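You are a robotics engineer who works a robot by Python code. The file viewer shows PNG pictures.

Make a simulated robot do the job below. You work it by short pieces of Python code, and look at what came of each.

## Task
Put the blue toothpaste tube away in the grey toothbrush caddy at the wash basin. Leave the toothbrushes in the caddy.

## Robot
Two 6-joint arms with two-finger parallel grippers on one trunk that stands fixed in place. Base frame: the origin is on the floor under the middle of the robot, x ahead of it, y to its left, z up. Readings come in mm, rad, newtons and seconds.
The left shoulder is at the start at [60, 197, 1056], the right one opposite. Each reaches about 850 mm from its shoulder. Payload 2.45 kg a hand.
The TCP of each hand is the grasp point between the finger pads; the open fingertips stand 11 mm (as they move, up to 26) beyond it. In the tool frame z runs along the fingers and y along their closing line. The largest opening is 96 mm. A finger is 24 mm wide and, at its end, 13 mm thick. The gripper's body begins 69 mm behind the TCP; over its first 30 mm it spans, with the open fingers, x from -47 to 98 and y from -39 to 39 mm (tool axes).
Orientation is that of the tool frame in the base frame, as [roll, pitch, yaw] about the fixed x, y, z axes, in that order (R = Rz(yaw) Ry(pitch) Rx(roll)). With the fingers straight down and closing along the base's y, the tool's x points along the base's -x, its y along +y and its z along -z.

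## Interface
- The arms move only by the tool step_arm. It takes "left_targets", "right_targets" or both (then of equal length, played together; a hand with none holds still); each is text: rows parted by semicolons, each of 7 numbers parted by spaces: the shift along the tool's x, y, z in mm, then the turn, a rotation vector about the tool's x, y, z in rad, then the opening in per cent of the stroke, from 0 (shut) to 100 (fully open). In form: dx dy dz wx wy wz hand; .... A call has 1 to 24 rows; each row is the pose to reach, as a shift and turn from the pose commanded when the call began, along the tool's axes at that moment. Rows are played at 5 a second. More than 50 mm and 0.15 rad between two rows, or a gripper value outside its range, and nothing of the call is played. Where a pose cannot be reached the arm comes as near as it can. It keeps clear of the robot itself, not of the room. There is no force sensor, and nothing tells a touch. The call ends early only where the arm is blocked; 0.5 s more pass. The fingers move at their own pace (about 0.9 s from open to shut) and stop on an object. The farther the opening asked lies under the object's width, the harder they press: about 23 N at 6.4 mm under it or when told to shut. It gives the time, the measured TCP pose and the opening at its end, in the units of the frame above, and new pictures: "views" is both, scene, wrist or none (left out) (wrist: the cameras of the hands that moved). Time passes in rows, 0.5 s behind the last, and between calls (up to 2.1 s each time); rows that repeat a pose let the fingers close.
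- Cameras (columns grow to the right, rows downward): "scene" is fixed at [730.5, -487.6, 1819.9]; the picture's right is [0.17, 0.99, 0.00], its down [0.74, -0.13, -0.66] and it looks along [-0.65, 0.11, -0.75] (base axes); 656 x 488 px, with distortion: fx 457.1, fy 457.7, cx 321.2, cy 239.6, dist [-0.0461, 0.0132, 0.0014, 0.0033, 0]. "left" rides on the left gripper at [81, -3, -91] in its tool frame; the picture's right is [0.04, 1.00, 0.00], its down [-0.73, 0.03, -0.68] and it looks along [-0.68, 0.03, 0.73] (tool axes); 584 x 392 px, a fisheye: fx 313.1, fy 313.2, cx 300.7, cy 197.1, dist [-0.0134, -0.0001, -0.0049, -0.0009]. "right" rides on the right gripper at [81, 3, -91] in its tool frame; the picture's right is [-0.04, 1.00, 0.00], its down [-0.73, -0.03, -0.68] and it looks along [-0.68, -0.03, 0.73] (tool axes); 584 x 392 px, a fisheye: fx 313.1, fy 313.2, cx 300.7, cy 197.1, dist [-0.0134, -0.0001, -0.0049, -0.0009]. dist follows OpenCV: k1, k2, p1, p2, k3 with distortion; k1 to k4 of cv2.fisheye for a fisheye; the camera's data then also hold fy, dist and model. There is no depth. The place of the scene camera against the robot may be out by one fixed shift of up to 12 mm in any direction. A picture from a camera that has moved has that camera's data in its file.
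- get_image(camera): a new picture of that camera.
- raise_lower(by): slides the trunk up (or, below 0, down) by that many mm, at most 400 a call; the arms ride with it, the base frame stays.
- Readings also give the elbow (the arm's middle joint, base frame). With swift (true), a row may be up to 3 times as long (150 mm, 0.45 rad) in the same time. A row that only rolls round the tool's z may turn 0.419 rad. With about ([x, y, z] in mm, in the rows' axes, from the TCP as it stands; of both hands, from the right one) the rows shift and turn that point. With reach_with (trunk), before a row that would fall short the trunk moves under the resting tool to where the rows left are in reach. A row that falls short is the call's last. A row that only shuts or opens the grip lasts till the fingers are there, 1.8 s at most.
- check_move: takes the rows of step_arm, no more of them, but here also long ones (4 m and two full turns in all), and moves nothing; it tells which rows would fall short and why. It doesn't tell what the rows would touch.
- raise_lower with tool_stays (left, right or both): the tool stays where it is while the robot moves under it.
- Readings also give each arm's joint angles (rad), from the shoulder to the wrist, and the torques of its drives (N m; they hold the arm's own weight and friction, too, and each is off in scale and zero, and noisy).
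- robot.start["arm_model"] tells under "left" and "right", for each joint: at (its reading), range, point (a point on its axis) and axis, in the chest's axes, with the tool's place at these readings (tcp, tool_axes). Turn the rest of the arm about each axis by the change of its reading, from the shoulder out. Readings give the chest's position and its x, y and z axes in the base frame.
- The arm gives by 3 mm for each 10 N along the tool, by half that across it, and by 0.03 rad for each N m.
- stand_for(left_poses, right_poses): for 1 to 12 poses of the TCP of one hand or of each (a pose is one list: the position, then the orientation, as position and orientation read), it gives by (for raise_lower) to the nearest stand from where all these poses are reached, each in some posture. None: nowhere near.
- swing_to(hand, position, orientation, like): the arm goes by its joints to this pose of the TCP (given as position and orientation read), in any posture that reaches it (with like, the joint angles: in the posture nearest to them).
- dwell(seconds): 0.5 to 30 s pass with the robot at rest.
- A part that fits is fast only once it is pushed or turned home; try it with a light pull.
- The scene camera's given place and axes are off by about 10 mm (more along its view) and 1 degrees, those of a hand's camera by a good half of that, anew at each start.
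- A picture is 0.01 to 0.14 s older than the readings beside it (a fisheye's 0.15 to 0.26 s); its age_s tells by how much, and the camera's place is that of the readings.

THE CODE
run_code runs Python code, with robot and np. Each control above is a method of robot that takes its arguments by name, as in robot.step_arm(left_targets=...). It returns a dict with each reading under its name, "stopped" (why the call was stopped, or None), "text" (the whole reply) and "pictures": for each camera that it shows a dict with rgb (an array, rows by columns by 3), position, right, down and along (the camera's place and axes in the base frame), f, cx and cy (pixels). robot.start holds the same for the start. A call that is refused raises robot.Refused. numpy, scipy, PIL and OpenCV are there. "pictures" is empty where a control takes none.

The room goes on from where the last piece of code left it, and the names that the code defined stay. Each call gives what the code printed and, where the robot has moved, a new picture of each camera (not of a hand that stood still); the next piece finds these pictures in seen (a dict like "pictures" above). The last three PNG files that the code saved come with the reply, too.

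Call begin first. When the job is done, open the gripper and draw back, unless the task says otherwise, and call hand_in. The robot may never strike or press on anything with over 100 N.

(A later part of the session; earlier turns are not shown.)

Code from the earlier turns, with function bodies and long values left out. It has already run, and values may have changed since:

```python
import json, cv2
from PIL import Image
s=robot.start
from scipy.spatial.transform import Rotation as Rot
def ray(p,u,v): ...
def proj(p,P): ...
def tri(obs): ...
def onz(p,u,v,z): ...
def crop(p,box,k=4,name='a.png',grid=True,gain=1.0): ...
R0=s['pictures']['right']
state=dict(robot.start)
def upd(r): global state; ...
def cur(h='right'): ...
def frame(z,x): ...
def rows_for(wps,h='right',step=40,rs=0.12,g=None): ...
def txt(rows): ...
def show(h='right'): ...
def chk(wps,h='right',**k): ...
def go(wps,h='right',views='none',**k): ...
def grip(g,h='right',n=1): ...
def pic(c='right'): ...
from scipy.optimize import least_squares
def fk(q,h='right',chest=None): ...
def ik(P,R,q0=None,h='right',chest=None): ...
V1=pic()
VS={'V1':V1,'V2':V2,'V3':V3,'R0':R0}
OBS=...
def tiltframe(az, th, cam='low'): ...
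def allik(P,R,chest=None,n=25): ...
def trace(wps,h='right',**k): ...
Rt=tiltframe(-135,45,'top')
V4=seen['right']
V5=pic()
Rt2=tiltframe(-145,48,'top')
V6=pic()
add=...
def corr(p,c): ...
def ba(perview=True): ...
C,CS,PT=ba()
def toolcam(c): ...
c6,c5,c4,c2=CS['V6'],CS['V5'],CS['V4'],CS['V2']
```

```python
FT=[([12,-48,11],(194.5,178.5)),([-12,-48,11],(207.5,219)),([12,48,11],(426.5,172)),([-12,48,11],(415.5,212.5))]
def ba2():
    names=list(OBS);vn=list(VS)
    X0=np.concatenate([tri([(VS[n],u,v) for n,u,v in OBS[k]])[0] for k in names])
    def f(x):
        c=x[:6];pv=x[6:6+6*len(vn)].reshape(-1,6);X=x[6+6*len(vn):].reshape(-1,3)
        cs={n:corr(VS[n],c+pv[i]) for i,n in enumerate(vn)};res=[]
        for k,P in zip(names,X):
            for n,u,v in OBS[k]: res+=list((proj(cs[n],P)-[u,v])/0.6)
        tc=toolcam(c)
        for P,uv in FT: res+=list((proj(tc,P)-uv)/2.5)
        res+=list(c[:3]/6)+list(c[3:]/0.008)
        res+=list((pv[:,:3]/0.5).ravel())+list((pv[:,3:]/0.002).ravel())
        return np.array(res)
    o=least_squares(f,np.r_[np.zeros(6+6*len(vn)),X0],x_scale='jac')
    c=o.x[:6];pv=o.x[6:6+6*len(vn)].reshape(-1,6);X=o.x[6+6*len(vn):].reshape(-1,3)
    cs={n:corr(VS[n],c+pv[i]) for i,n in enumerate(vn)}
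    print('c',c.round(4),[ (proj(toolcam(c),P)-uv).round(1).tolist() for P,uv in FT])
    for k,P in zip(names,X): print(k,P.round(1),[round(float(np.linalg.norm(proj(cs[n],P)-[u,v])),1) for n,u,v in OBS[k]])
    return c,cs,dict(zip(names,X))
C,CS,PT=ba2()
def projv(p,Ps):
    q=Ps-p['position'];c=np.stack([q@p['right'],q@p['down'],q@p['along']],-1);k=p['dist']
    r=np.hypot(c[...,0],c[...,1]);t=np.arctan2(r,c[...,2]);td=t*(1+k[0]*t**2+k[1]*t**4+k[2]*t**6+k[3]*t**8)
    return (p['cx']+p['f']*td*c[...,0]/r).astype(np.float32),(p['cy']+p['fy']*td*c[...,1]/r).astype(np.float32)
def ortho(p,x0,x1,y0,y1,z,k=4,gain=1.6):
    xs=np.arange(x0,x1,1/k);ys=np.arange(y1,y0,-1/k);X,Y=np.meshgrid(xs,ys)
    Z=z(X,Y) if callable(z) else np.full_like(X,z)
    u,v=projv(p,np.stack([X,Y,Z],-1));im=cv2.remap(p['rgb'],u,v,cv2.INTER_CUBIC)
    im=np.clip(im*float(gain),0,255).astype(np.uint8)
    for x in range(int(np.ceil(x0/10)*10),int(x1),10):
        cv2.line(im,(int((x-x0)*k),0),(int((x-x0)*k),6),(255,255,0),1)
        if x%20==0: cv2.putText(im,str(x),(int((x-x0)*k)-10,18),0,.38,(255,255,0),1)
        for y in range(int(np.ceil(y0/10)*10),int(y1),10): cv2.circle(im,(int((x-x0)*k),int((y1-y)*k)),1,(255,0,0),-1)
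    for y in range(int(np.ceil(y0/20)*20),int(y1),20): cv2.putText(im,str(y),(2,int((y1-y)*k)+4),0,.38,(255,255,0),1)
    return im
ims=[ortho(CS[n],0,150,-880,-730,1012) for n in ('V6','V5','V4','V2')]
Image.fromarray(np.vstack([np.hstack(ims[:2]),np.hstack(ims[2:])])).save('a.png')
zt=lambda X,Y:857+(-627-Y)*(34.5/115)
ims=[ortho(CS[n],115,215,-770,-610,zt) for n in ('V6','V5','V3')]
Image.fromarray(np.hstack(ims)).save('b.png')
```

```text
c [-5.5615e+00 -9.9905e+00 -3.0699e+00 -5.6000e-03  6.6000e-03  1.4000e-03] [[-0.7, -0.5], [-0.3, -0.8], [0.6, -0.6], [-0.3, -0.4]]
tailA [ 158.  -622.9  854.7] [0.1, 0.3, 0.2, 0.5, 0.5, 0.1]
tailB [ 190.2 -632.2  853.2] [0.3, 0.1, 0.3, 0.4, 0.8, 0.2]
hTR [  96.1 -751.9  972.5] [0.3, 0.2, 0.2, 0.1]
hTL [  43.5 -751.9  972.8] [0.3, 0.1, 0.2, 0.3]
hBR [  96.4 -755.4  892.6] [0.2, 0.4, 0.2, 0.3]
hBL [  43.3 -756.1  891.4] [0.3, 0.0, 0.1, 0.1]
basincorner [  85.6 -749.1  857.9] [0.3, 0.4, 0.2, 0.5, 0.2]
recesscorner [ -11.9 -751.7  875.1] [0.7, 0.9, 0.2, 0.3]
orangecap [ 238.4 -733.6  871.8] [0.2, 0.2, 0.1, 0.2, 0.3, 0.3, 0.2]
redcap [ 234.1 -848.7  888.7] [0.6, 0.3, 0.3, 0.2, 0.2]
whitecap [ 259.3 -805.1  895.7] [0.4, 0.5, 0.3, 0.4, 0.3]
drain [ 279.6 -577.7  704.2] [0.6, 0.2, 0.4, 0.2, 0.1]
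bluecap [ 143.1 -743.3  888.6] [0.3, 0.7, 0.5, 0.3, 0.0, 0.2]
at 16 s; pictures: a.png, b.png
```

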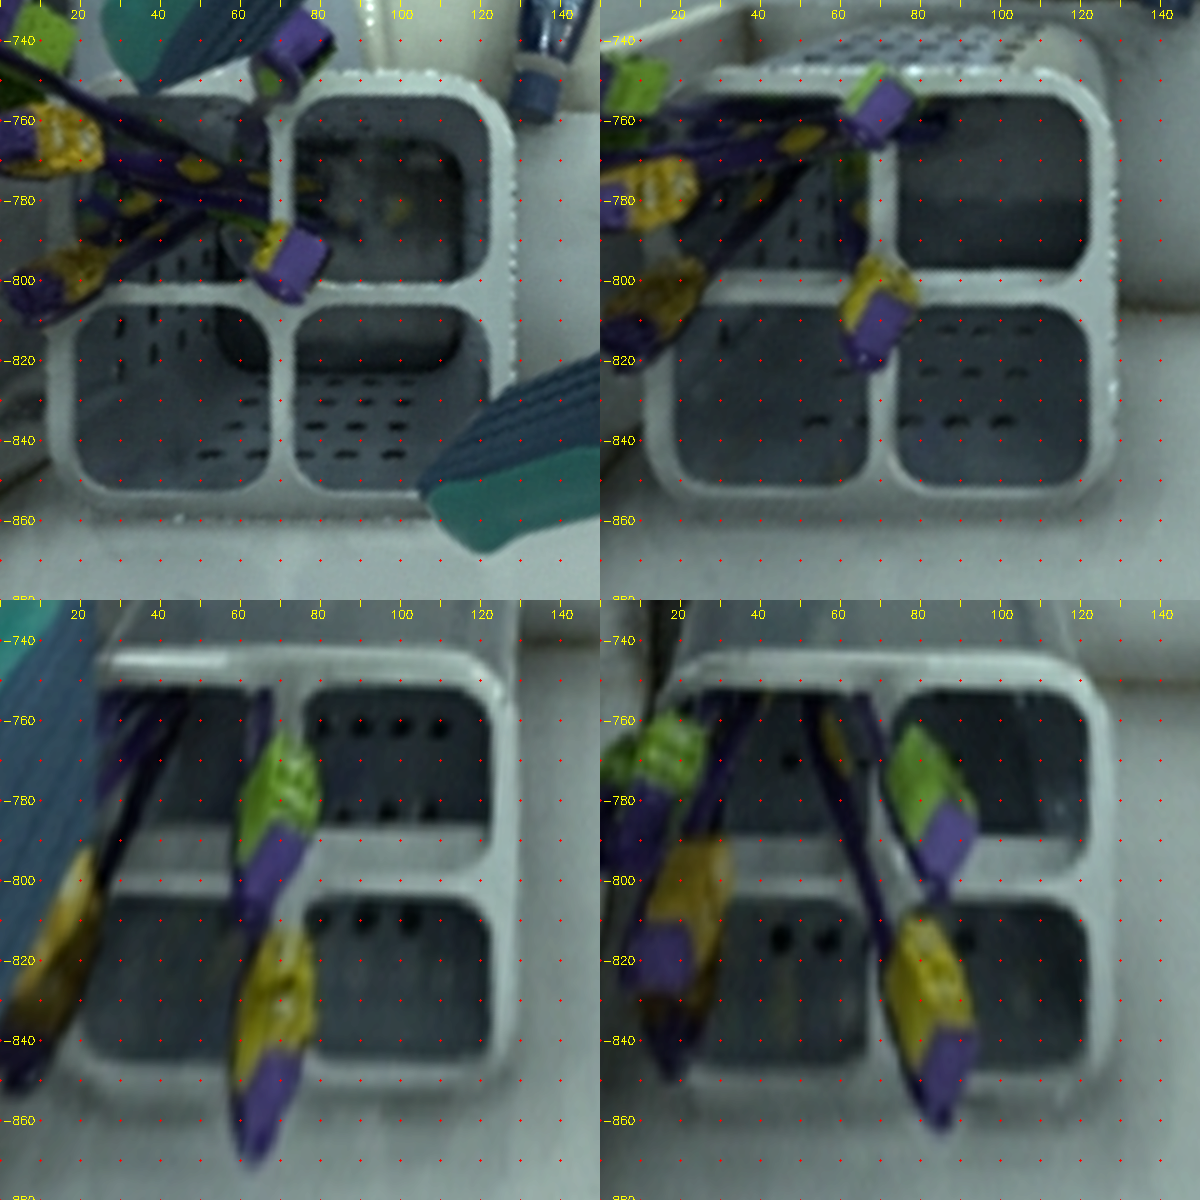

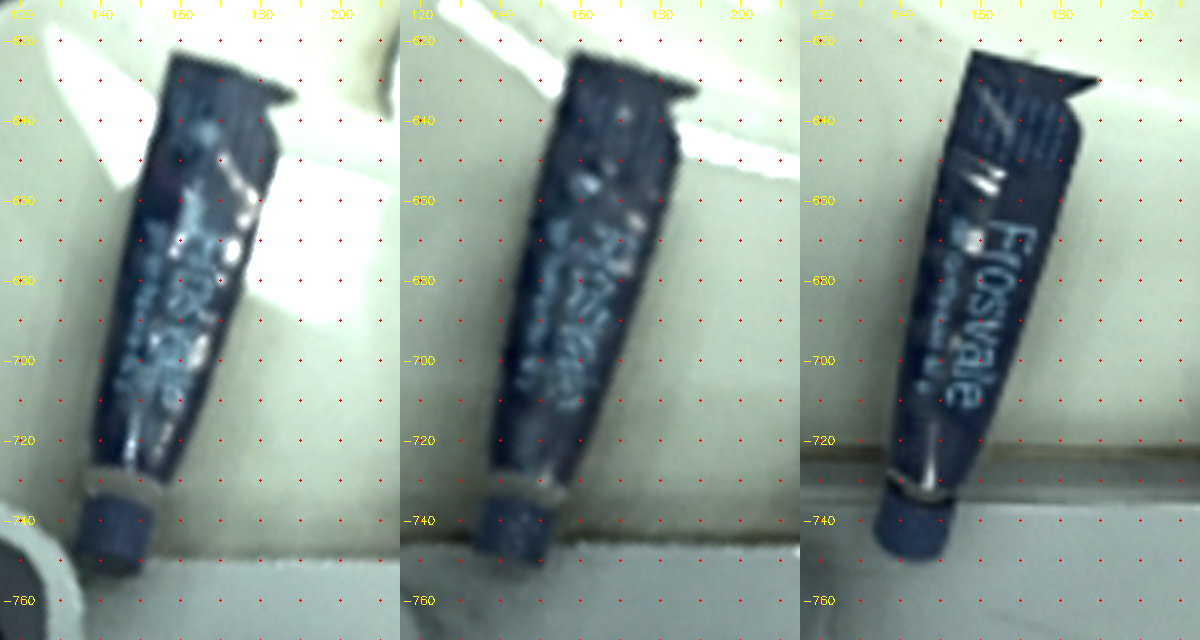

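```python
c6,c5,c4,c3,c2,c1=[CS[n] for n in ('V6','V5','V4','V3','V2','V1')]
def ony(p,u,v,y):
    o,d=ray(p,u,v);return (o+d*(y-o[1])/d[1]).round(1)
def onx(p,u,v,x):
    o,d=ray(p,u,v);return (o+d*(x-o[0])/d[0]).round(1)
for z in (874,877,880):
    print(z,'wall',onz(c3,300,260.5,z),onz(c4,300,187.3,z),onz(c5,215,131.5,z),'edge',onz(c3,340,200.3,z),onz(c5,240,216.5,z),onz(c6,290,289,z))
print('corner',[ray(c6,305.3,65)[1],ray(c5,288.5,15)[1]],tri([(c6,305.3,65),(c5,288.3,15)]))
print('yellow top',tri([(c6,313,165),(c5,266,75),(c4,249,253),(c2,327.5,235)]))
print('green top',tri([(c6,372,205),(c5,305,109),(c4,241,226),(c2,330,203)]))
print('mirror',[ony(c4,u,v,y) for y in (-862,-840) for u,v in [(272,370),(290,348),(380,337)]])
print('mirror6',[ony(c6,u,v,y) for y in (-862,-840) for u,v in [(140,125),(128,85),(65,310),(60,5)]])
tc=toolcam(C)
for x in (12,16):
    print('knuckle',x,onx(tc,129,270,x),onx(tc,498,256,x),onx(tc,114,275,x),onx(tc,514,265,x))
print('pad open',onx(tc,162,265,12),onx(tc,184,297,-12),onx(tc,163,192,12),onx(tc,140,252,12))
crop(V6,(150,140,480,392),3,'a.png',gain=2)
crop(V4,(240,0,584,392),3,'b.png',gain=1.5)
```

```text
874 wall [ 137.5 -863.7  874. ] [ 137.7 -863.3  874. ] [ 149.5 -864.7  874. ] edge [ 186.5 -751.2  874. ] [ 211.9 -751.5  874. ] [ 195.7 -748.8  874. ]
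877 wall [ 137.7 -859.5  877. ] [ 137.8 -860.6  877. ] [ 149.4 -863.5  877. ] edge [ 186.  -748.3  877. ] [ 211.4 -751.1  877. ] [ 195. -749.  877.]
880 wall [ 137.8 -855.3  880. ] [ 137.8 -858.   880. ] [ 149.3 -862.3  880. ] edge [ 185.6 -745.5  880. ] [ 210.9 -750.6  880. ] [ 194.4 -749.2  880. ]
corner [array([-0.39798733, -0.27208815, -0.87611308]), array([-0.38832917, -0.43616156, -0.8117657 ])] (array([  -5.7, -855.8,  998.5]), [1.2, 1.2])
yellow top (array([  81.4, -792.6, 1062.3]), [0.4, 0.7, 0.3, 0.7])
green top (array([  81.7, -747. , 1060.6]), [0.7, 0.1, 1.5, 1.2])
mirror [array([ 104.9, -862. , 1178.2]), array([ 124.8, -862. , 1150.7]), array([ 230.2, -862. , 1142.5]), array([ 107.7, -840. , 1184. ]), array([ 126.3, -840. , 1158.2]), array([ 225.1, -840. , 1150.6])]
mirror6 [array([ 119.5, -862. , 1136.9]), array([ 108.6, -862. , 1160.3]), array([ 235.4, -862. , 1122.4]), array([ 103. , -862. , 1210.2]), array([ 118. , -840. , 1167.5]), array([ 109.8, -840. , 1185. ]), array([ 204.4, -840. , 1156.7]), array([ 105.7, -840. , 1222.2])]
knuckle 12 [ 12.  -60.8 -35. ] [ 12.   61.5 -33.9] [ 12.  -66.2 -37.4] [ 12.   66.6 -38.4]
knuckle 16 [ 16.  -57.7 -37.6] [ 16.   58.2 -36.6] [ 16.  -62.8 -39.9] [ 16.   63.  -40.8]
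pad open [ 12.  -48.7 -32.2] [-12.  -49.7 -30.5] [ 12.  -59.6   3. ] [ 12.  -59.  -27.3]
at 16 s; pictures: a.png, b.png
```

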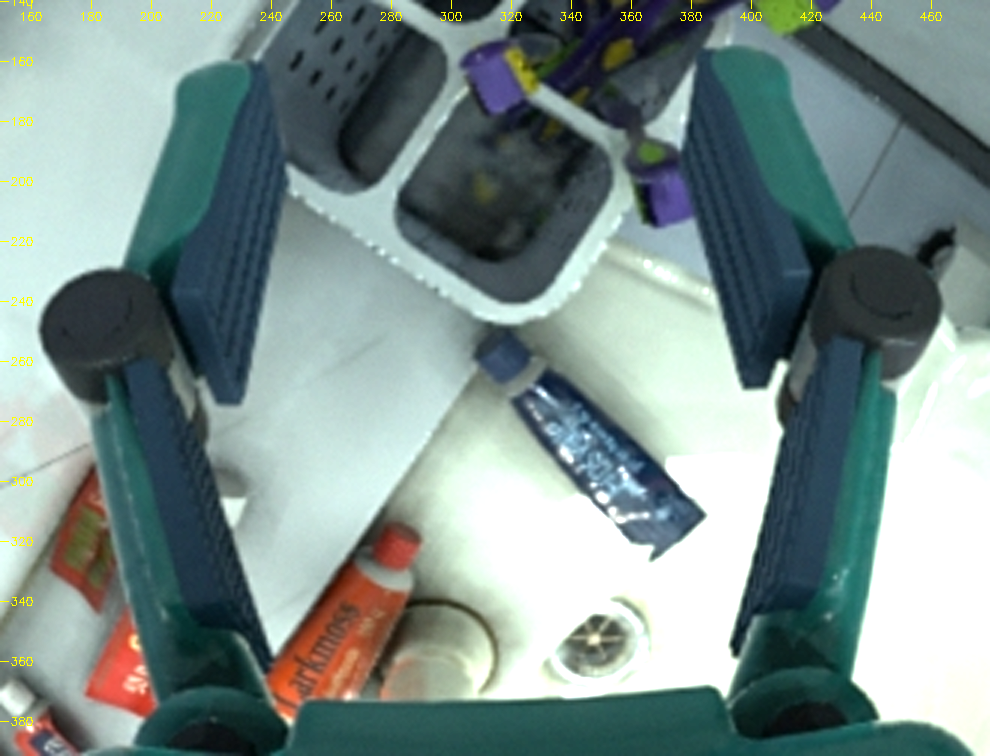

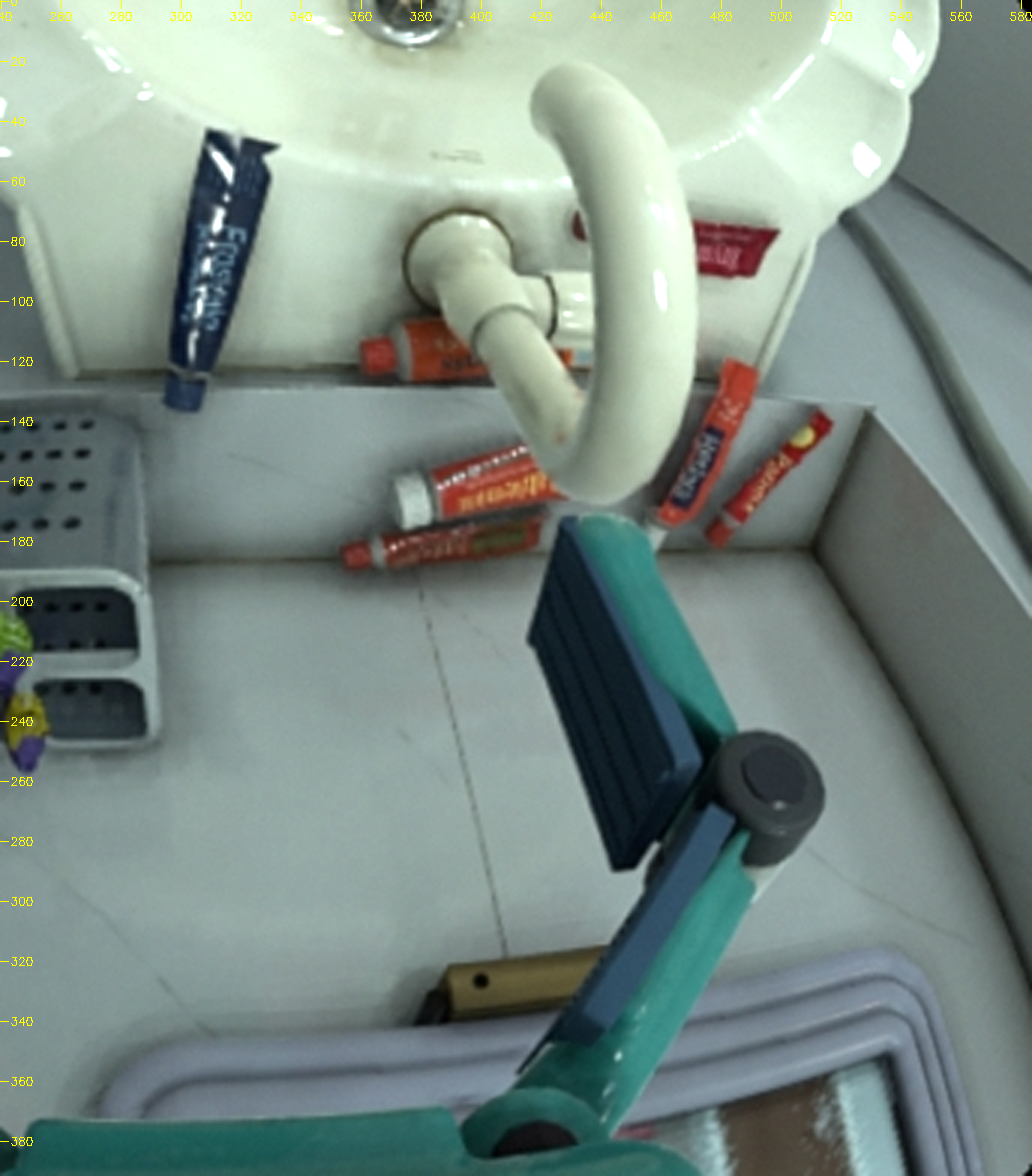

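```python
print('tip at 62',onx(tc,238,160,12),onx(tc,381,156,12),onx(tc,183,241,13),onx(tc,246,199,-12))
def boxpts(x0,x1,y0,y1,z0,z1,d=6):
    g=np.meshgrid(*[np.linspace(a,b,max(2,int(np.ceil((b-a)/d))+1)) for a,b in((x0,x1),(y0,y1),(z0,z1))],indexing='ij')
    P=np.stack(g,-1).reshape(-1,3)
    m=(np.isclose(P,[x0,y0,z0])|np.isclose(P,[x1,y1,z1])).any(1);return P[m]
def grippts(w,tip=25):
    L=[]
    for sg in(1,-1):
        f=np.vstack([boxpts(-12,12,w/2,w/2+13,tip-43,tip,5),boxpts(-14,14,w/2+5,w/2+21,tip-54,tip-38,5),boxpts(-12,12,w/2+4,max(w/2+19,38),-70,tip-54,6)])
        L.append(f*[1,sg,1])
    L+=[boxpts(-47,30,-39,39,-150,-69,12),boxpts(30,104,-25,25,-115,-67,10)]
    return np.vstack(L)
def dseg(P,a,b):
    a=np.array(a,float);b=np.array(b,float);t=np.clip((P-a)@(b-a)/((b-a)@(b-a)),0,1);return np.linalg.norm(P-a-t[:,None]*(b-a),axis=1)
def dbox(P,lo,hi):
    q=np.maximum(np.array(lo)-P,P-np.array(hi));return np.linalg.norm(np.maximum(q,0),axis=1)+np.minimum(q.max(1),0)
TAP=[(280,-685,860),(280,-685,1020)]+[(280,-620-65*np.cos(t),1020+65*np.sin(t)) for t in np.linspace(.5,np.pi,6)]
def env(P,r=0):
    d={'wall':(P[:,1]+863).min(),'side':dbox(P,(-400,-900,0),(-8,-750,3000)).min(),'mirror':dbox(P,(103,-900,1130),(600,-835,2000)).min(),
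    'yel':dseg(P,(66,-793,1010),(81,-792,1058)).min()-9,'grn':dseg(P,(66,-757,1010),(82,-747,1057)).min()-9,
    'oth':dbox(P,(0,-812,1000),(45,-740,1068)).min(),'tap':min(dseg(P,a,b).min() for a,b in zip(TAP,TAP[1:]))-15}
    return {k:v-r for k,v in d.items()}
GP=grippts(38)
def inspose(x,ang,cam,sg=38):
    # x: rim crossing x,y ; az ; lean forward(cap away from hand), lean side ; height of grasp centre over rim
    px,py,az,lf,ls,hh=x
    h=np.array([np.cos(np.radians(az)),np.sin(np.radians(az)),0]);l=np.cross([0,0,1],h)
    a=np.array([0,0,-1.])+np.tan(np.radians(lf))*h+np.tan(np.radians(ls))*l;a/=np.linalg.norm(a)
    n=h-a*(h@a);n/=np.linalg.norm(n);t=np.radians(ang)
    z=a*np.cos(t)+n*np.sin(t);up=-a*np.sin(t)+n*np.cos(t)
    R=frame(z,up if cam=='top' else -up)
    G=np.array([px,py,1010])-a*hh/(-a[2])
    Gt=np.array([(-4 if cam=='low' else 4),0,16.]) # tube axis point in the tool frame
    return G-R@Gt,R,G,a
def clear(x,ang,cam,cell,sg=38):
    P,R,G,a=inspose(x,ang,cam)
    W=GP@R.T+P;d=env(W);d['rim']=dbox(W,(12,-858,800),(128,-747,1010)).min()
    for k,v in env(np.array([P-R[:,2]*t for t in (160,190,222)]),48).items(): d['wr_'+k]=v/2
    ss=np.linspace(0,133,14);T=G+np.outer(ss-sg,a)
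    n=np.cross(R[:,1],a);wid=np.interp(ss,[0,40,110,133],[17,15.5,10,9]);th=np.interp(ss,[0,40,110,133],[2,7,10,9])
    TP=np.vstack([T+np.outer(wid*np.cos(u),R[:,1])+np.outer(th*np.sin(u),n) for u in np.linspace(0,2*np.pi,12,endpoint=False)])
    e=env(TP);d['t_yel']=e['yel'];d['t_grn']=e['grn']
    c0=np.array(x[:2])
    E=np.array([c0+(16*np.cos(u)*R[:2,1]+9*np.sin(u)*n[:2]) for u in np.linspace(0,2*np.pi,12,endpoint=False)])
    d['cell']=min((24-abs(E[:,0]-cell[0])).min(),(23-abs(E[:,1]-cell[1])).min())*1.5
    cap=T[-1];d['cap']=min(119-cap[0],cap[1]+849,-756-cap[1])-9+4
    return d
from scipy.optimize import minimize
for cell in ((98,-829),(98,-777)):
  for cam in ('top','low'):
    for ang in (31,46,61):
      best=None
      for az0 in (-100,-135,-170):
        def f(y):
            x=np.r_[y,24];d=np.array(list(clear(x,ang,cam,cell).values()))
            return np.log(np.exp(-(d-d.min())/0.7).sum())*0.7-d.min()+0.004*(y[3]**2+y[4]**2)+max(0,-175-y[2])
        y0=np.array([cell[0],cell[1],az0,0,0.])
        o=minimize(f,y0,method='Nelder-Mead',options=dict(maxfev=250,initial_simplex=np.vstack([y0,y0+np.diag([4,4,12,6,6])])))
        if best is None or o.fun<best.fun: best=o
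      d=clear(np.r_[best.x,24],ang,cam,cell)
      print(cell,cam,ang,best.x.round(),{k:round(float(v)) for k,v in sorted(d.items(),key=lambda t:t[1])[:5]})
```

```text
tip at 62 [ 12.  -30.7  21.9] [12.  30.2 21.9] [ 13.  -43.1 -23. ] [-12.  -31.   23.2]
(98, -829) top 31 [ 108. -824. -158.    3.    8.] {'rim': 3, 'mirror': 4, 'cell': 4, 'yel': 5, 'cap': 5}
(98, -829) top 46 [ 107. -825. -153.   19.   -0.] {'rim': 6, 'yel': 7, 'cell': 7, 'mirror': 7, 'wall': 8}
(98, -829) top 61 [ 108. -825. -158.   14.    0.] {'rim': 6, 'wall': 6, 'cell': 7, 'yel': 7, 'wr_tap': 8}
(98, -829) low 31 [ 100. -830.  -74.   -3.   -1.] {'mirror': 8, 'yel': 8, 'oth': 8, 'rim': 8, 'cell': 10}
(98, -829) low 46 [  99. -828.  -77.  -15.   -0.] {'yel': 8, 'rim': 8, 'oth': 8, 'mirror': 9, 'grn': 9}
(98, -829) low 61 [ 107. -826. -147.    5.   -0.] {'yel': 5, 'wall': 5, 'cell': 5, 'rim': 6, 'wr_tap': 6}
(98, -777) top 31 [ 106. -777. -174.    2.   -0.] {'rim': 8, 'grn': 9, 'cap': 10, 'cell': 10, 'wr_mirror': 10}
(98, -777) top 46 [ 107. -776. -174.    1.    0.] {'rim': 6, 'grn': 8, 'cap': 8, 'cell': 10, 'wr_mirror': 12}
(98, -777) top 61 [ 107. -778. -173.    4.   -0.] {'rim': 6, 'grn': 9, 'cell': 9, 'cap': 12, 'yel': 16}
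(98, -777) low 31 [ 106. -777. -174.    2.   -0.] {'rim': 8, 'grn': 9, 'cap': 10, 'cell': 10, 'wr_mirror': 10}
(98, -777) low 46 [ 107. -776. -174.    1.    0.] {'rim': 6, 'grn': 8, 'cap': 8, 'cell': 10, 'wr_mirror': 12}
(98, -777) low 61 [ 107. -778. -173.    4.   -0.] {'rim': 6, 'grn': 9, 'cell': 9, 'cap': 12, 'yel': 16}
at 16 s; pictures: none, as the robot has not moved
```

```python
print('deck/wall',[ony(c3,u,v,-749.5) for u,v in ((270,190.5),(340,188.5))],[ony(c2,u,v,-749.5) for u,v in ((340,110.7),(390,111.2))],ony(c4,330,122.5,-749.5))
for z in (850,854,858):
    ring=lambda c,pts:np.array([onz(c,u,v,z) for u,v in pts])
    print(z,'ring minx',onz(c3,400.3,147,z),onz(c4,374.2,87,z),onz(c2,430.3,81,z),onz(c1,372.7,142,z),'| V6',onz(c6,295,339.5,z),onz(c6,315,358,z),'V5',onz(c5,241,260,z),onz(c5,262,278,z))
r=go([([110,-775,1160],Rt2),([150,-630,1200],Rt)],g=58)
Rg=tiltframe(-105,58,'low')
def jpath(q0,q1,n=10):
    for t in np.linspace(0,1,n+1):
        q=q0+(q1-q0)*t;P,R,pts=fk(q);d=env(GP@R.T+P)
        print(P.round(),'wr',pts[5].round(),min((round(float(v)),k) for k,v in d.items()))
Pm=np.array([150,-610,1140.]);Rm=tiltframe(-105,80,'low')
qs=allik(Pm,Rm,n=14);print(np.round(qs,2))
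q1=[q for q in qs if q[5]<0 and q[0]>0][0];jpath(np.array(state['right_joint angles']),q1)
```

```text
deck/wall [array([ 107. , -749.5,  855.9]), array([ 188.1, -749.5,  856. ])] [array([ 114. , -749.5,  854.4]), array([ 193.4, -749.5,  855.4])] [ 187.6 -749.5  855.7]
850 ring minx [ 253.5 -696.4  850. ] [ 252.5 -692.3  850. ] [ 255.3 -696.4  850. ] [ 253.2 -694.3  850. ] | V6 [ 257.8 -702.   850. ] [ 266.6 -663.3  850. ] V5 [ 262.9 -709.8  850. ] [ 260.9 -668.6  850. ]
854 ring minx [ 252.  -693.8  854. ] [ 251.5 -690.5  854. ] [ 253.5 -694.8  854. ] [ 252.1 -691.6  854. ] | V6 [ 256.4 -702.7  854. ] [ 265.1 -664.4  854. ] V5 [ 261.8 -709.6  854. ] [ 259.8 -668.8  854. ]
858 ring minx [ 250.5 -691.1  858. ] [ 250.5 -688.8  858. ] [ 251.7 -693.3  858. ] [ 251.1 -689.   858. ] | V6 [ 254.9 -703.4  858. ] [ 263.6 -665.5  858. ] V5 [ 260.7 -709.5  858. ] [ 258.8 -669.   858. ]
t 17.5 stop None P [ 150.7 -628.5 1199.2] x [-0.496 -0.498  0.712] z [-0.498 -0.509 -0.702] w 55.8
  q [0.777, -0.112, 0.0, 1.613, -1.047, 1.456, -1.431] tq [-1.05, -8.64, 0.07, -5.92, -0.67, 0.03, -0.08] elb [59.1, -310.9, 1372.3] chest [0.9, 1.5, 1054.5]
[[ 0.8  -0.21  0.    2.46 -2.05  1.27  2.45]
 [ 0.8  -0.21  0.    2.46  1.09 -1.27 -0.69]]
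[ 150. -627. 1201.] wr [ 260. -514. 1357.] (126, 'tap')
[ 212. -616. 1150.] wr [ 260. -507. 1337.] (49, 'tap')
[ 275. -597. 1119.] wr [ 258. -499. 1317.] (-3, 'tap')
[ 331. -579. 1109.] wr [ 255. -490. 1298.] (20, 'tap')
[ 371. -571. 1116.] wr [ 252. -480. 1279.] (39, 'tap')
[ 392. -576. 1131.] wr [ 247. -469. 1260.] (20, 'tap')
[ 387. -593. 1146.] wr [ 241. -457. 1242.] (13, 'tap')
[ 356. -614. 1155.] wr [ 234. -443. 1225.] (12, 'tap')
[ 302. -630. 1154.] wr [ 226. -430. 1208.] (11, 'tap')
[ 230. -631. 1147.] wr [ 217. -415. 1193.] (26, 'tap')
[ 150. -610. 1140.] wr [ 207. -399. 1178.] (73, 'tap')
at 17 s; pictures: scene, right
```

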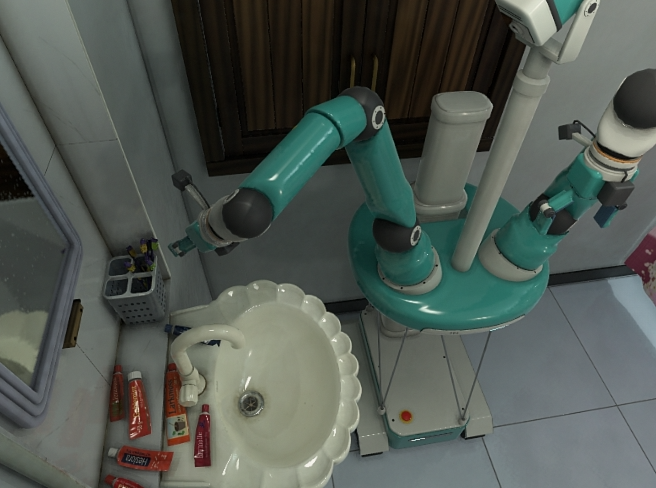

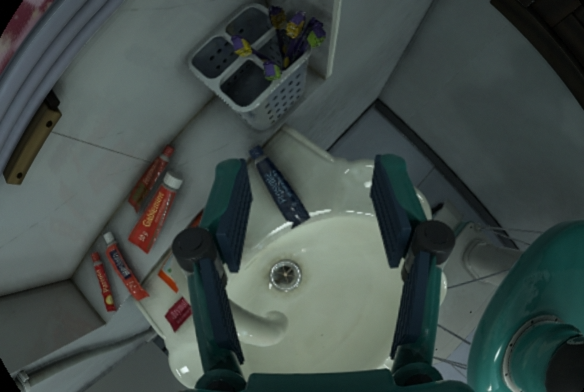

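```python
q0=np.array(state['right_joint angles'])
qa=np.array([1.05,-0.5,0,1.95,-0.7,0.3,-0.9]);qb=np.array([1.05,-0.5,0,1.95,0.6,-0.35,-0.3])
jpath(q0,qa,6);print();jpath(qa,qb,4)
for q in (qa,qb): print(fk(q)[1].T.round(2),fk(q)[2][3].round())
```

```text
[ 150. -627. 1201.] wr [ 260. -514. 1357.] (126, 'tap')
[ 158. -635. 1197.] wr [ 236. -508. 1361.] (128, 'tap')
[ 169. -641. 1199.] wr [ 213. -499. 1364.] (127, 'tap')
[ 180. -644. 1208.] wr [ 191. -489. 1367.] (122, 'tap')
[ 191. -644. 1224.] wr [ 171. -477. 1368.] (118, 'tap')
[ 200. -641. 1247.] wr [ 152. -463. 1369.] (126, 'tap')
[ 206. -635. 1275.] wr [ 135. -448. 1369.] (148, 'tap')

[ 206. -635. 1275.] wr [ 135. -448. 1369.] (148, 'tap')
[ 235. -633. 1300.] wr [ 135. -448. 1369.] (162, 'mirror')
[ 244. -638. 1334.] wr [ 135. -448. 1369.] (159, 'mirror')
[ 230. -648. 1366.] wr [ 135. -448. 1369.] (151, 'mirror')
[ 197. -660. 1384.] wr [ 135. -448. 1369.] (141, 'mirror')
[[-0.95 -0.32 -0.09]
 [-0.06  0.43 -0.9 ]
 [ 0.32 -0.85 -0.43]] [  -4. -197. 1386.]
[[ 0.44  0.06 -0.89]
 [ 0.85  0.28  0.44]
 [ 0.28 -0.96  0.07]] [  -4. -197. 1386.]
at 17 s; pictures: none, as the robot has not moved
```

```python
def swingq(q,h='right'):
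    P,R,_=fk(q,h)
    r=upd(robot.swing_to(hand=h,position=[float(v) for v in P],orientation=[float(v) for v in Rot.from_matrix(R).as_euler('xyz')],like=[float(v) for v in q]));show(h);return r
swingq(qa);swingq(qb)
tail=np.array([174.1,-627.6,854.5]);capc=PT['bluecap'];ax=(capc-tail)/np.linalg.norm(capc-tail)
print(ax,np.degrees(np.arctan2(ax[1],ax[0])),np.degrees(np.arcsin(ax[2])))
w=[([150,-620,1150],Rg),([165,-620,1000],Rg)]
trace(w,rs=0.14,step=48)
```

```text
t 19.5 stop None P [ 206.3 -635.8 1275.1] x [-0.946 -0.313 -0.088] z [ 0.32  -0.846 -0.426] w 55.8
  q [1.044, -0.501, 0.0, 1.946, -0.707, 0.309, -0.892] tq [0.19, -5.63, -0.06, -6.7, -0.09, -1.1, -0.07] elb [-7.3, -201.2, 1389.7] chest [0.8, 1.6, 1054.5]
t 21.7 stop None P [ 197.4 -660.3 1384. ] x [ 0.446  0.061 -0.893] z [ 0.277 -0.958  0.072] w 55.8
  q [1.04, -0.503, 0.0, 1.951, 0.623, -0.358, -0.325] tq [-0.19, -5.75, 0.08, -7.39, -0.18, -0.92, -0.07] elb [-6.0, -196.1, 1385.2] chest [0.8, 1.6, 1054.5]
[-0.24855324 -0.92920934  0.27347998] -104.97539402711226 15.871451472380718
[ 191. -655. 1351.] [ 1.   -0.51  0.    2.01  0.93 -0.41 -0.65] 0.0 elb [ -12. -197. 1385.] wr [ 141. -439. 1357.] cam [ 205. -556. 1281.]
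[ 184. -649. 1317.] [ 0.95 -0.51  0.    2.05  1.16 -0.49 -0.9 ] 0.0 elb [ -17. -200. 1384.] wr [ 148. -432. 1346.] cam [ 199. -545. 1255.]
[ 177. -643. 1284.] [ 0.91 -0.5   0.    2.09  1.31 -0.58 -1.06] 0.0 elb [ -19. -206. 1383.] wr [ 156. -428. 1333.] cam [ 195. -535. 1230.]
[ 170. -637. 1250.] [ 0.88 -0.48  0.    2.13  1.42 -0.68 -1.16] 0.0 elb [ -18. -215. 1383.] wr [ 166. -427. 1320.] cam [ 191. -526. 1205.]
[ 164. -632. 1217.] [ 0.86 -0.44  0.    2.15  1.51 -0.77 -1.22] 0.0 elb [ -12. -226. 1383.] wr [ 176. -428. 1304.] cam [ 188. -518. 1180.]
[ 157. -626. 1183.] [ 0.85 -0.39  0.    2.17  1.57 -0.85 -1.26] 0.0 elb [  -3. -239. 1384.] wr [ 187. -432. 1287.] cam [ 186. -511. 1155.]
[ 150. -620. 1150.] [ 0.84 -0.33  0.    2.19  1.63 -0.92 -1.29] 0.0 elb [  10. -255. 1384.] wr [ 199. -438. 1267.] cam [ 184. -505. 1130.]
[ 154. -620. 1112.] [ 0.87 -0.27  0.    2.26  1.51 -0.9  -1.11] 0.0 elb [  26. -271. 1382.] wr [ 202. -438. 1230.] cam [ 188. -505. 1092.]
[ 158. -620. 1075.] [ 0.89 -0.18  0.    2.33  1.39 -0.9  -0.92] 0.0 elb [  44. -291. 1378.] wr [ 206. -438. 1192.] cam [ 191. -505. 1055.]
[ 161. -620. 1038.] [ 0.91 -0.09  0.    2.37  1.26 -0.91 -0.74] 0.0 elb [  64. -316. 1370.] wr [ 210. -438. 1155.] cam [ 195. -505. 1017.]
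[ 165. -620. 1000.] [ 0.93  0.03  0.    2.4   1.14 -0.95 -0.56] 0.0 elb [  87. -344. 1357.] wr [ 214. -438. 1117.] cam [ 199. -505.  980.]
at 22 s; pictures: scene, right
```

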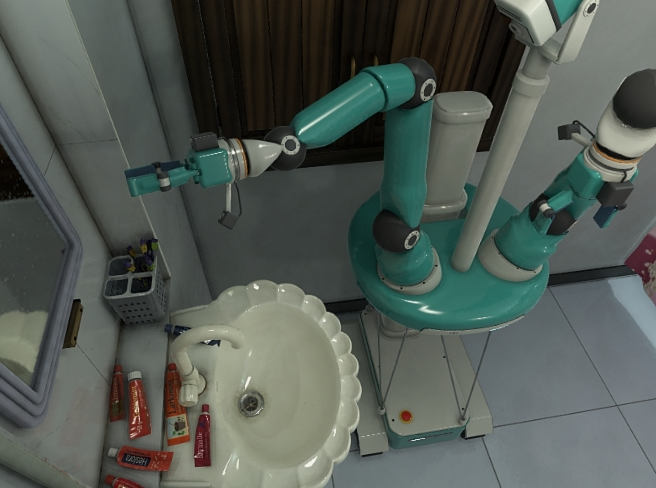

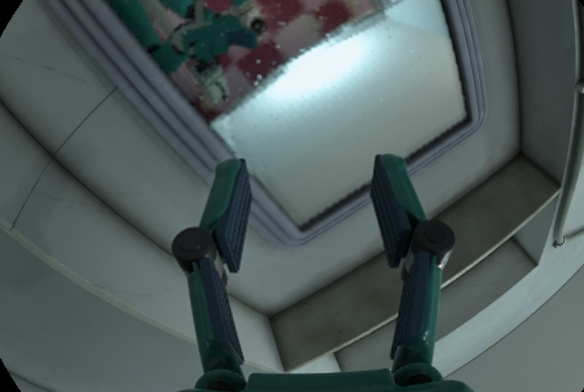

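```python
print('spout end',tri([(c4,429,35),(c1,420,124),(c3,520,110)]))
w=[([140,-620,1150],Rg),([145,-640,1050],Rg)]
r=go(w);upd(robot.dwell(seconds=0.5));V7=pic()
crop(V7,(130,60,450,330),4,'a.png',gain=1.6)
```

```text
spout end (array([ 264.6, -571.4,  999.6]), [1.1, 0.8, 1.3])
t 24.5 stop None P [ 145.  -638.1 1051.1] x [ 0.133  0.512 -0.848] z [-0.221 -0.819 -0.529] w 55.8
  q [0.995, -0.124, 0.0, 2.332, 1.255, -0.833, -0.81] tq [-0.71, -8.43, 0.19, -4.89, -0.37, -0.75, -0.1] elb [55.4, -306.6, 1375.7] chest [0.6, 1.9, 1054.5]
at 25 s; pictures: scene, right, a.png
```

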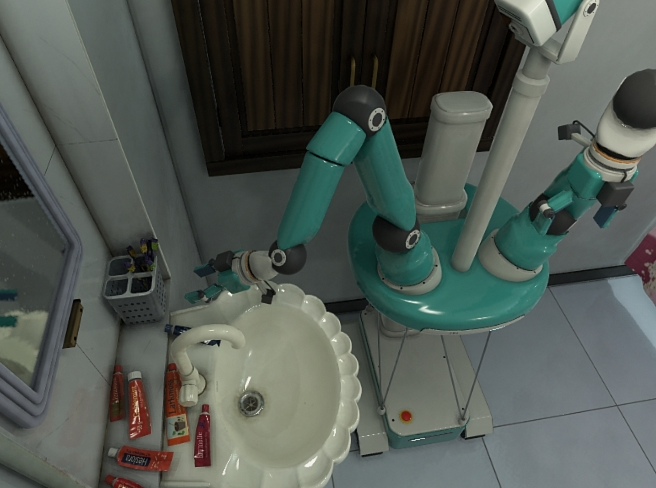

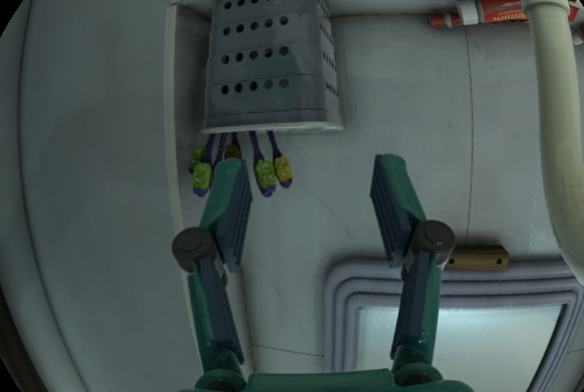

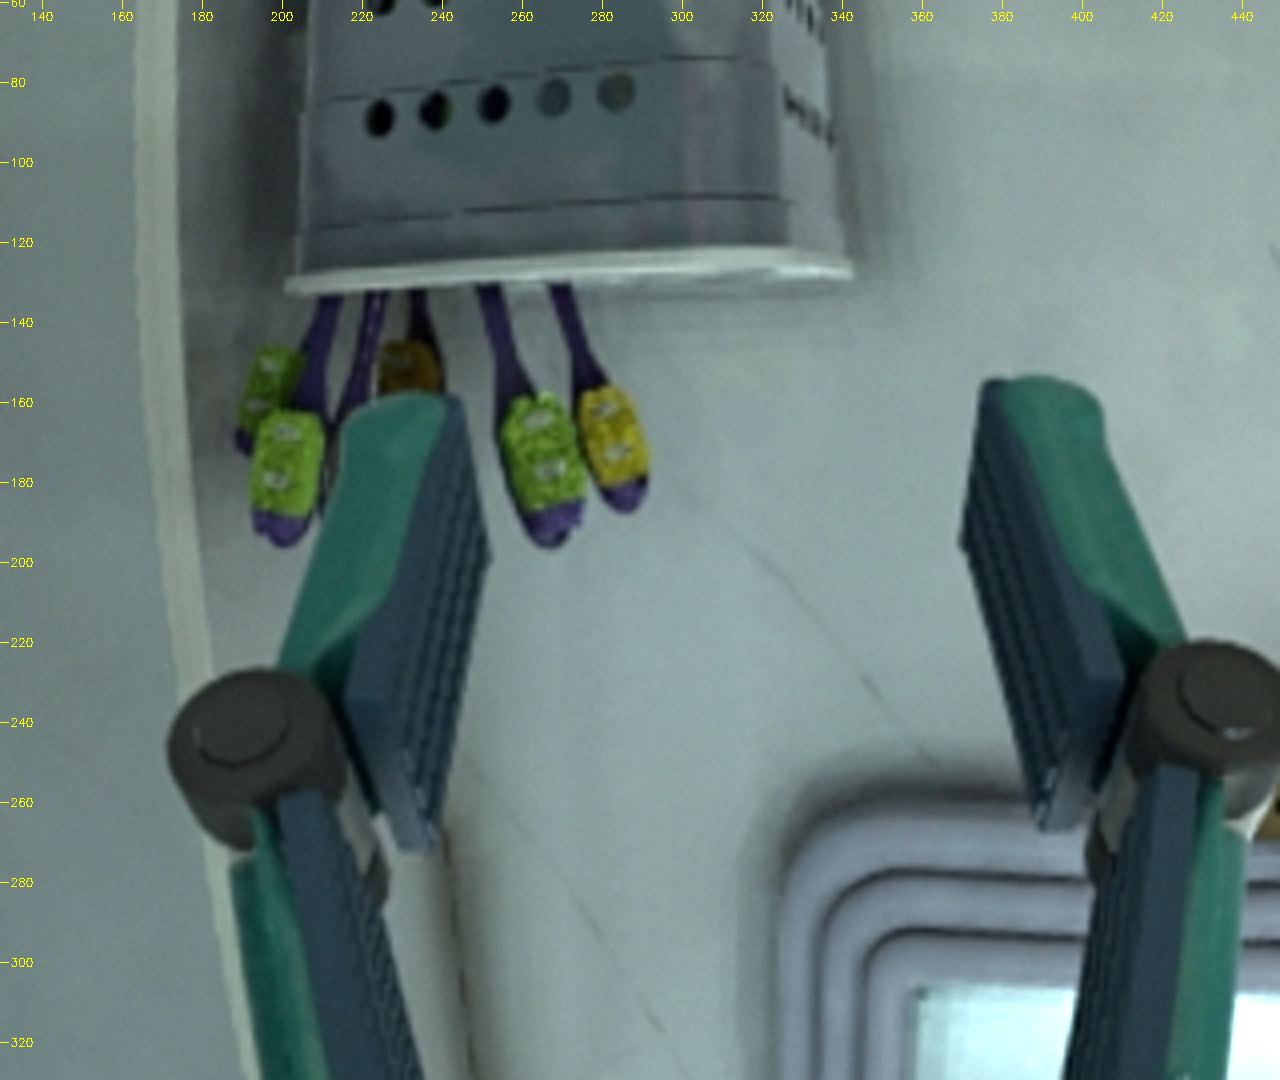

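```python
VS['V7']=V7
OBS['hTR'].append(('V7',283.5,82.3));OBS['hTL'].append(('V7',224.4,89))
C,CS,PT=ba2()
c7=CS['V7']
print('rim',ony(c7,280,127.5,-747),ony(c7,230,131,-747),'grn',ony(c7,267,196,-747),ony(c7,276,180,-745),'yel',ony(c7,286,187,-792),ony(c7,292,177,-790))
tail=(PT['tailA']+PT['tailB'])/2;capc=PT['bluecap'];ax=(capc-tail)/np.linalg.norm(capc-tail)
TAP=[(278,-685,860),(276,-685,1020)]+[(276-10*t/np.pi,-628-57*np.cos(t),1020+65*np.sin(t)) for t in np.linspace(.5,np.pi,6)]+[(265,-571,995)]
# lowest fingertip corner (12,0,25.5) at z=857, under the tube 45 mm from the tail
Gs=tail+ax*46;corner=np.array([Gs[0],Gs[1],857.]);Pg=corner-Rg@[12,0,25.5]
print('Pg',Pg.round(1),'tube in tool',[(Rg.T@(tail+ax*t-Pg)).round(1) for t in (25,35,45,55)])
for P in ([148,-638,990],[155,-640,940],Pg+[0,0,40],Pg): print(P,env(grippts(56)@Rg.T+P)['tap'],env(np.array([P-Rg[:,2]*t for t in (160,190,222)]),45)['tap'])
r=go([([150,-638,970],Rg),(Pg+[-3,4,48],Rg)],step=30);upd(robot.dwell(seconds=0.5));V8=pic()
crop(V8,(150,20,470,300),4,'a.png',gain=1.3)
```

```text
c [-5.49860e+00 -1.00701e+01 -3.71720e+00 -6.20000e-03  6.70000e-03
  1.50000e-03] [[-0.4, -0.4], [-0.1, -0.9], [-0.1, -0.5], [-0.9, -0.5]]
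tailA [ 158.  -622.6  855.4] [0.1, 0.3, 0.2, 0.5, 0.5, 0.1]
tailB [ 190.2 -631.9  853.9] [0.3, 0.1, 0.3, 0.4, 0.7, 0.2]
hTR [  96.2 -750.8  973.9] [0.4, 0.3, 0.2, 0.0, 0.1]
hTL [  43.6 -751.2  973.8] [0.3, 0.1, 0.3, 0.3, 0.0]
hBR [  96.5 -754.9  893.6] [0.2, 0.4, 0.2, 0.3]
hBL [  43.4 -755.6  892.4] [0.3, 0.0, 0.1, 0.1]
basincorner [  85.7 -748.7  858.8] [0.3, 0.4, 0.2, 0.5, 0.2]
recesscorner [ -11.8 -751.3  875.9] [0.7, 0.9, 0.2, 0.3]
orangecap [ 238.4 -733.3  872.5] [0.2, 0.2, 0.2, 0.2, 0.3, 0.3, 0.2]
redcap [ 234.  -848.1  889.8] [0.6, 0.3, 0.3, 0.2, 0.2]
whitecap [ 259.1 -804.5  896.8] [0.5, 0.5, 0.3, 0.4, 0.3]
drain [ 279.6 -577.5  705.4] [0.6, 0.2, 0.4, 0.2, 0.1]
bluecap [ 143.2 -743.   889.3] [0.3, 0.7, 0.5, 0.3, 0.0, 0.2]
rim [  93.5 -747.  1009.6] [  50.1 -747.  1009.9] grn [  80.4 -747.  1063.1] [  89.4 -745.  1049.9] yel [  81.3 -792.  1063.2] [  88.1 -790.  1053.6]
Pg [ 166.6 -655.2  880.7] tube in tool [array([18.8, -0. ,  5.9]), array([11.3, -0. , 12.6]), array([ 3.9, -0. , 19.3]), array([-3.5,  0. , 26. ])]
[148, -638, 990] 42.3511509769226 53.12060969001644
[155, -640, 940] 34.69978232361526 38.147237199156024
[ 166.63563457 -655.20808109  920.68951839] 19.527605880031487 19.00785623259769
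[ 166.63563457 -655.20808109  880.68951839] 19.512001822646575 24.066423387792383
t 26.6 stop None P [ 161.5 -652.8  928.8] x [ 0.141  0.51  -0.848] z [-0.219 -0.82  -0.529] w 55.8
  q [1.045, 0.274, 0.0, 2.334, 0.925, -0.99, -0.333] tq [-1.18, -11.51, 0.19, -2.34, -0.28, -1.03, -0.1] elb [122.4, -404.9, 1313.3] chest [0.8, 1.9, 1054.5]
at 27 s; pictures: scene, right, a.png
```

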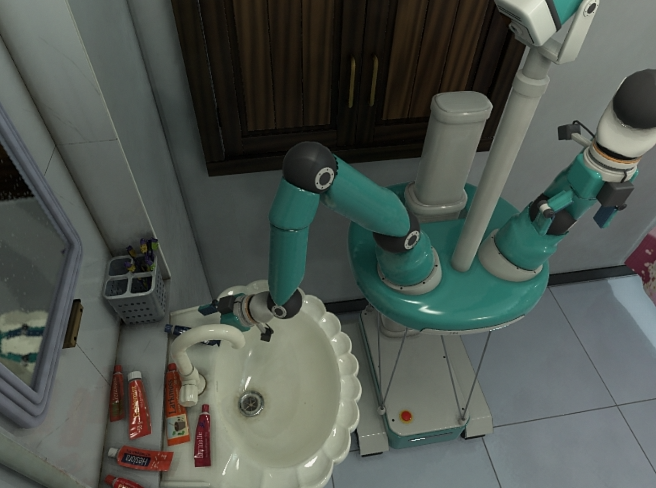

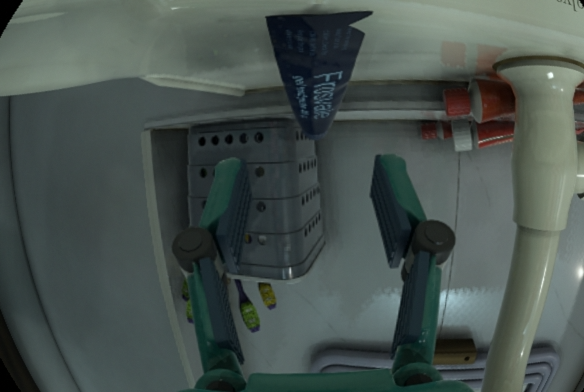

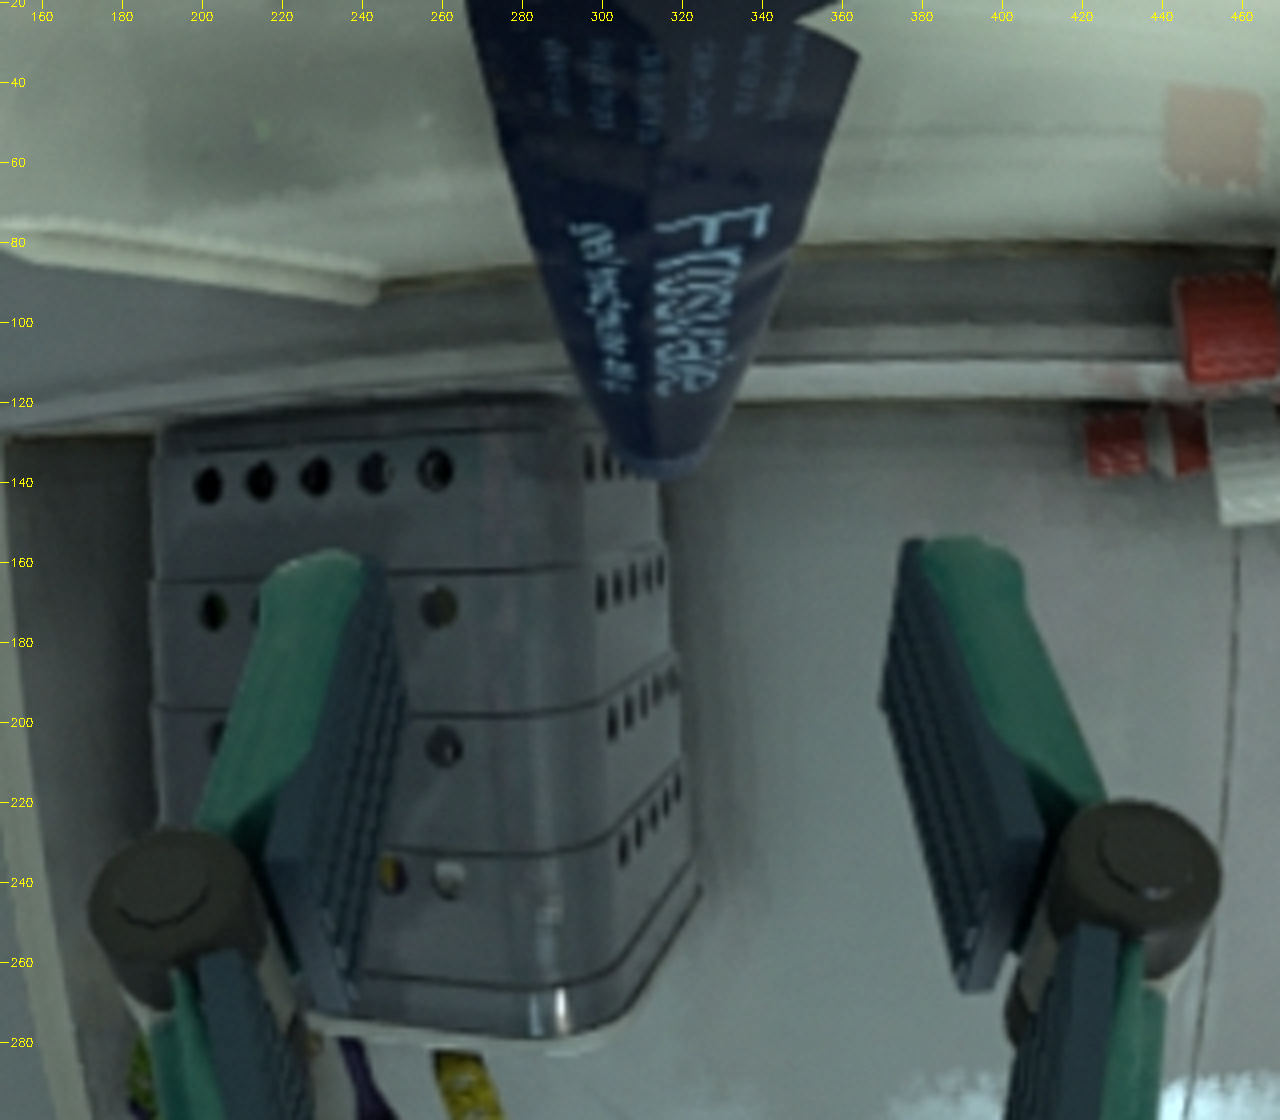

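```python
c8=corr(V8,C)
for k in ('tailA','tailB','hBR','hBL','hTR','bluecap'): print(k,proj(c8,PT[k]).round(1))
crop(V8,(250,0,390,150),7,'a.png',gain=1.6)
```

```text
tailA [268.5  14.8]
tailB [374.2  10.2]
hBR [259.3 136.2]
hBL [201.9 138.8]
hTR [262.8 238.9]
bluecap [315.2 127.5]
at 27 s; pictures: a.png
```

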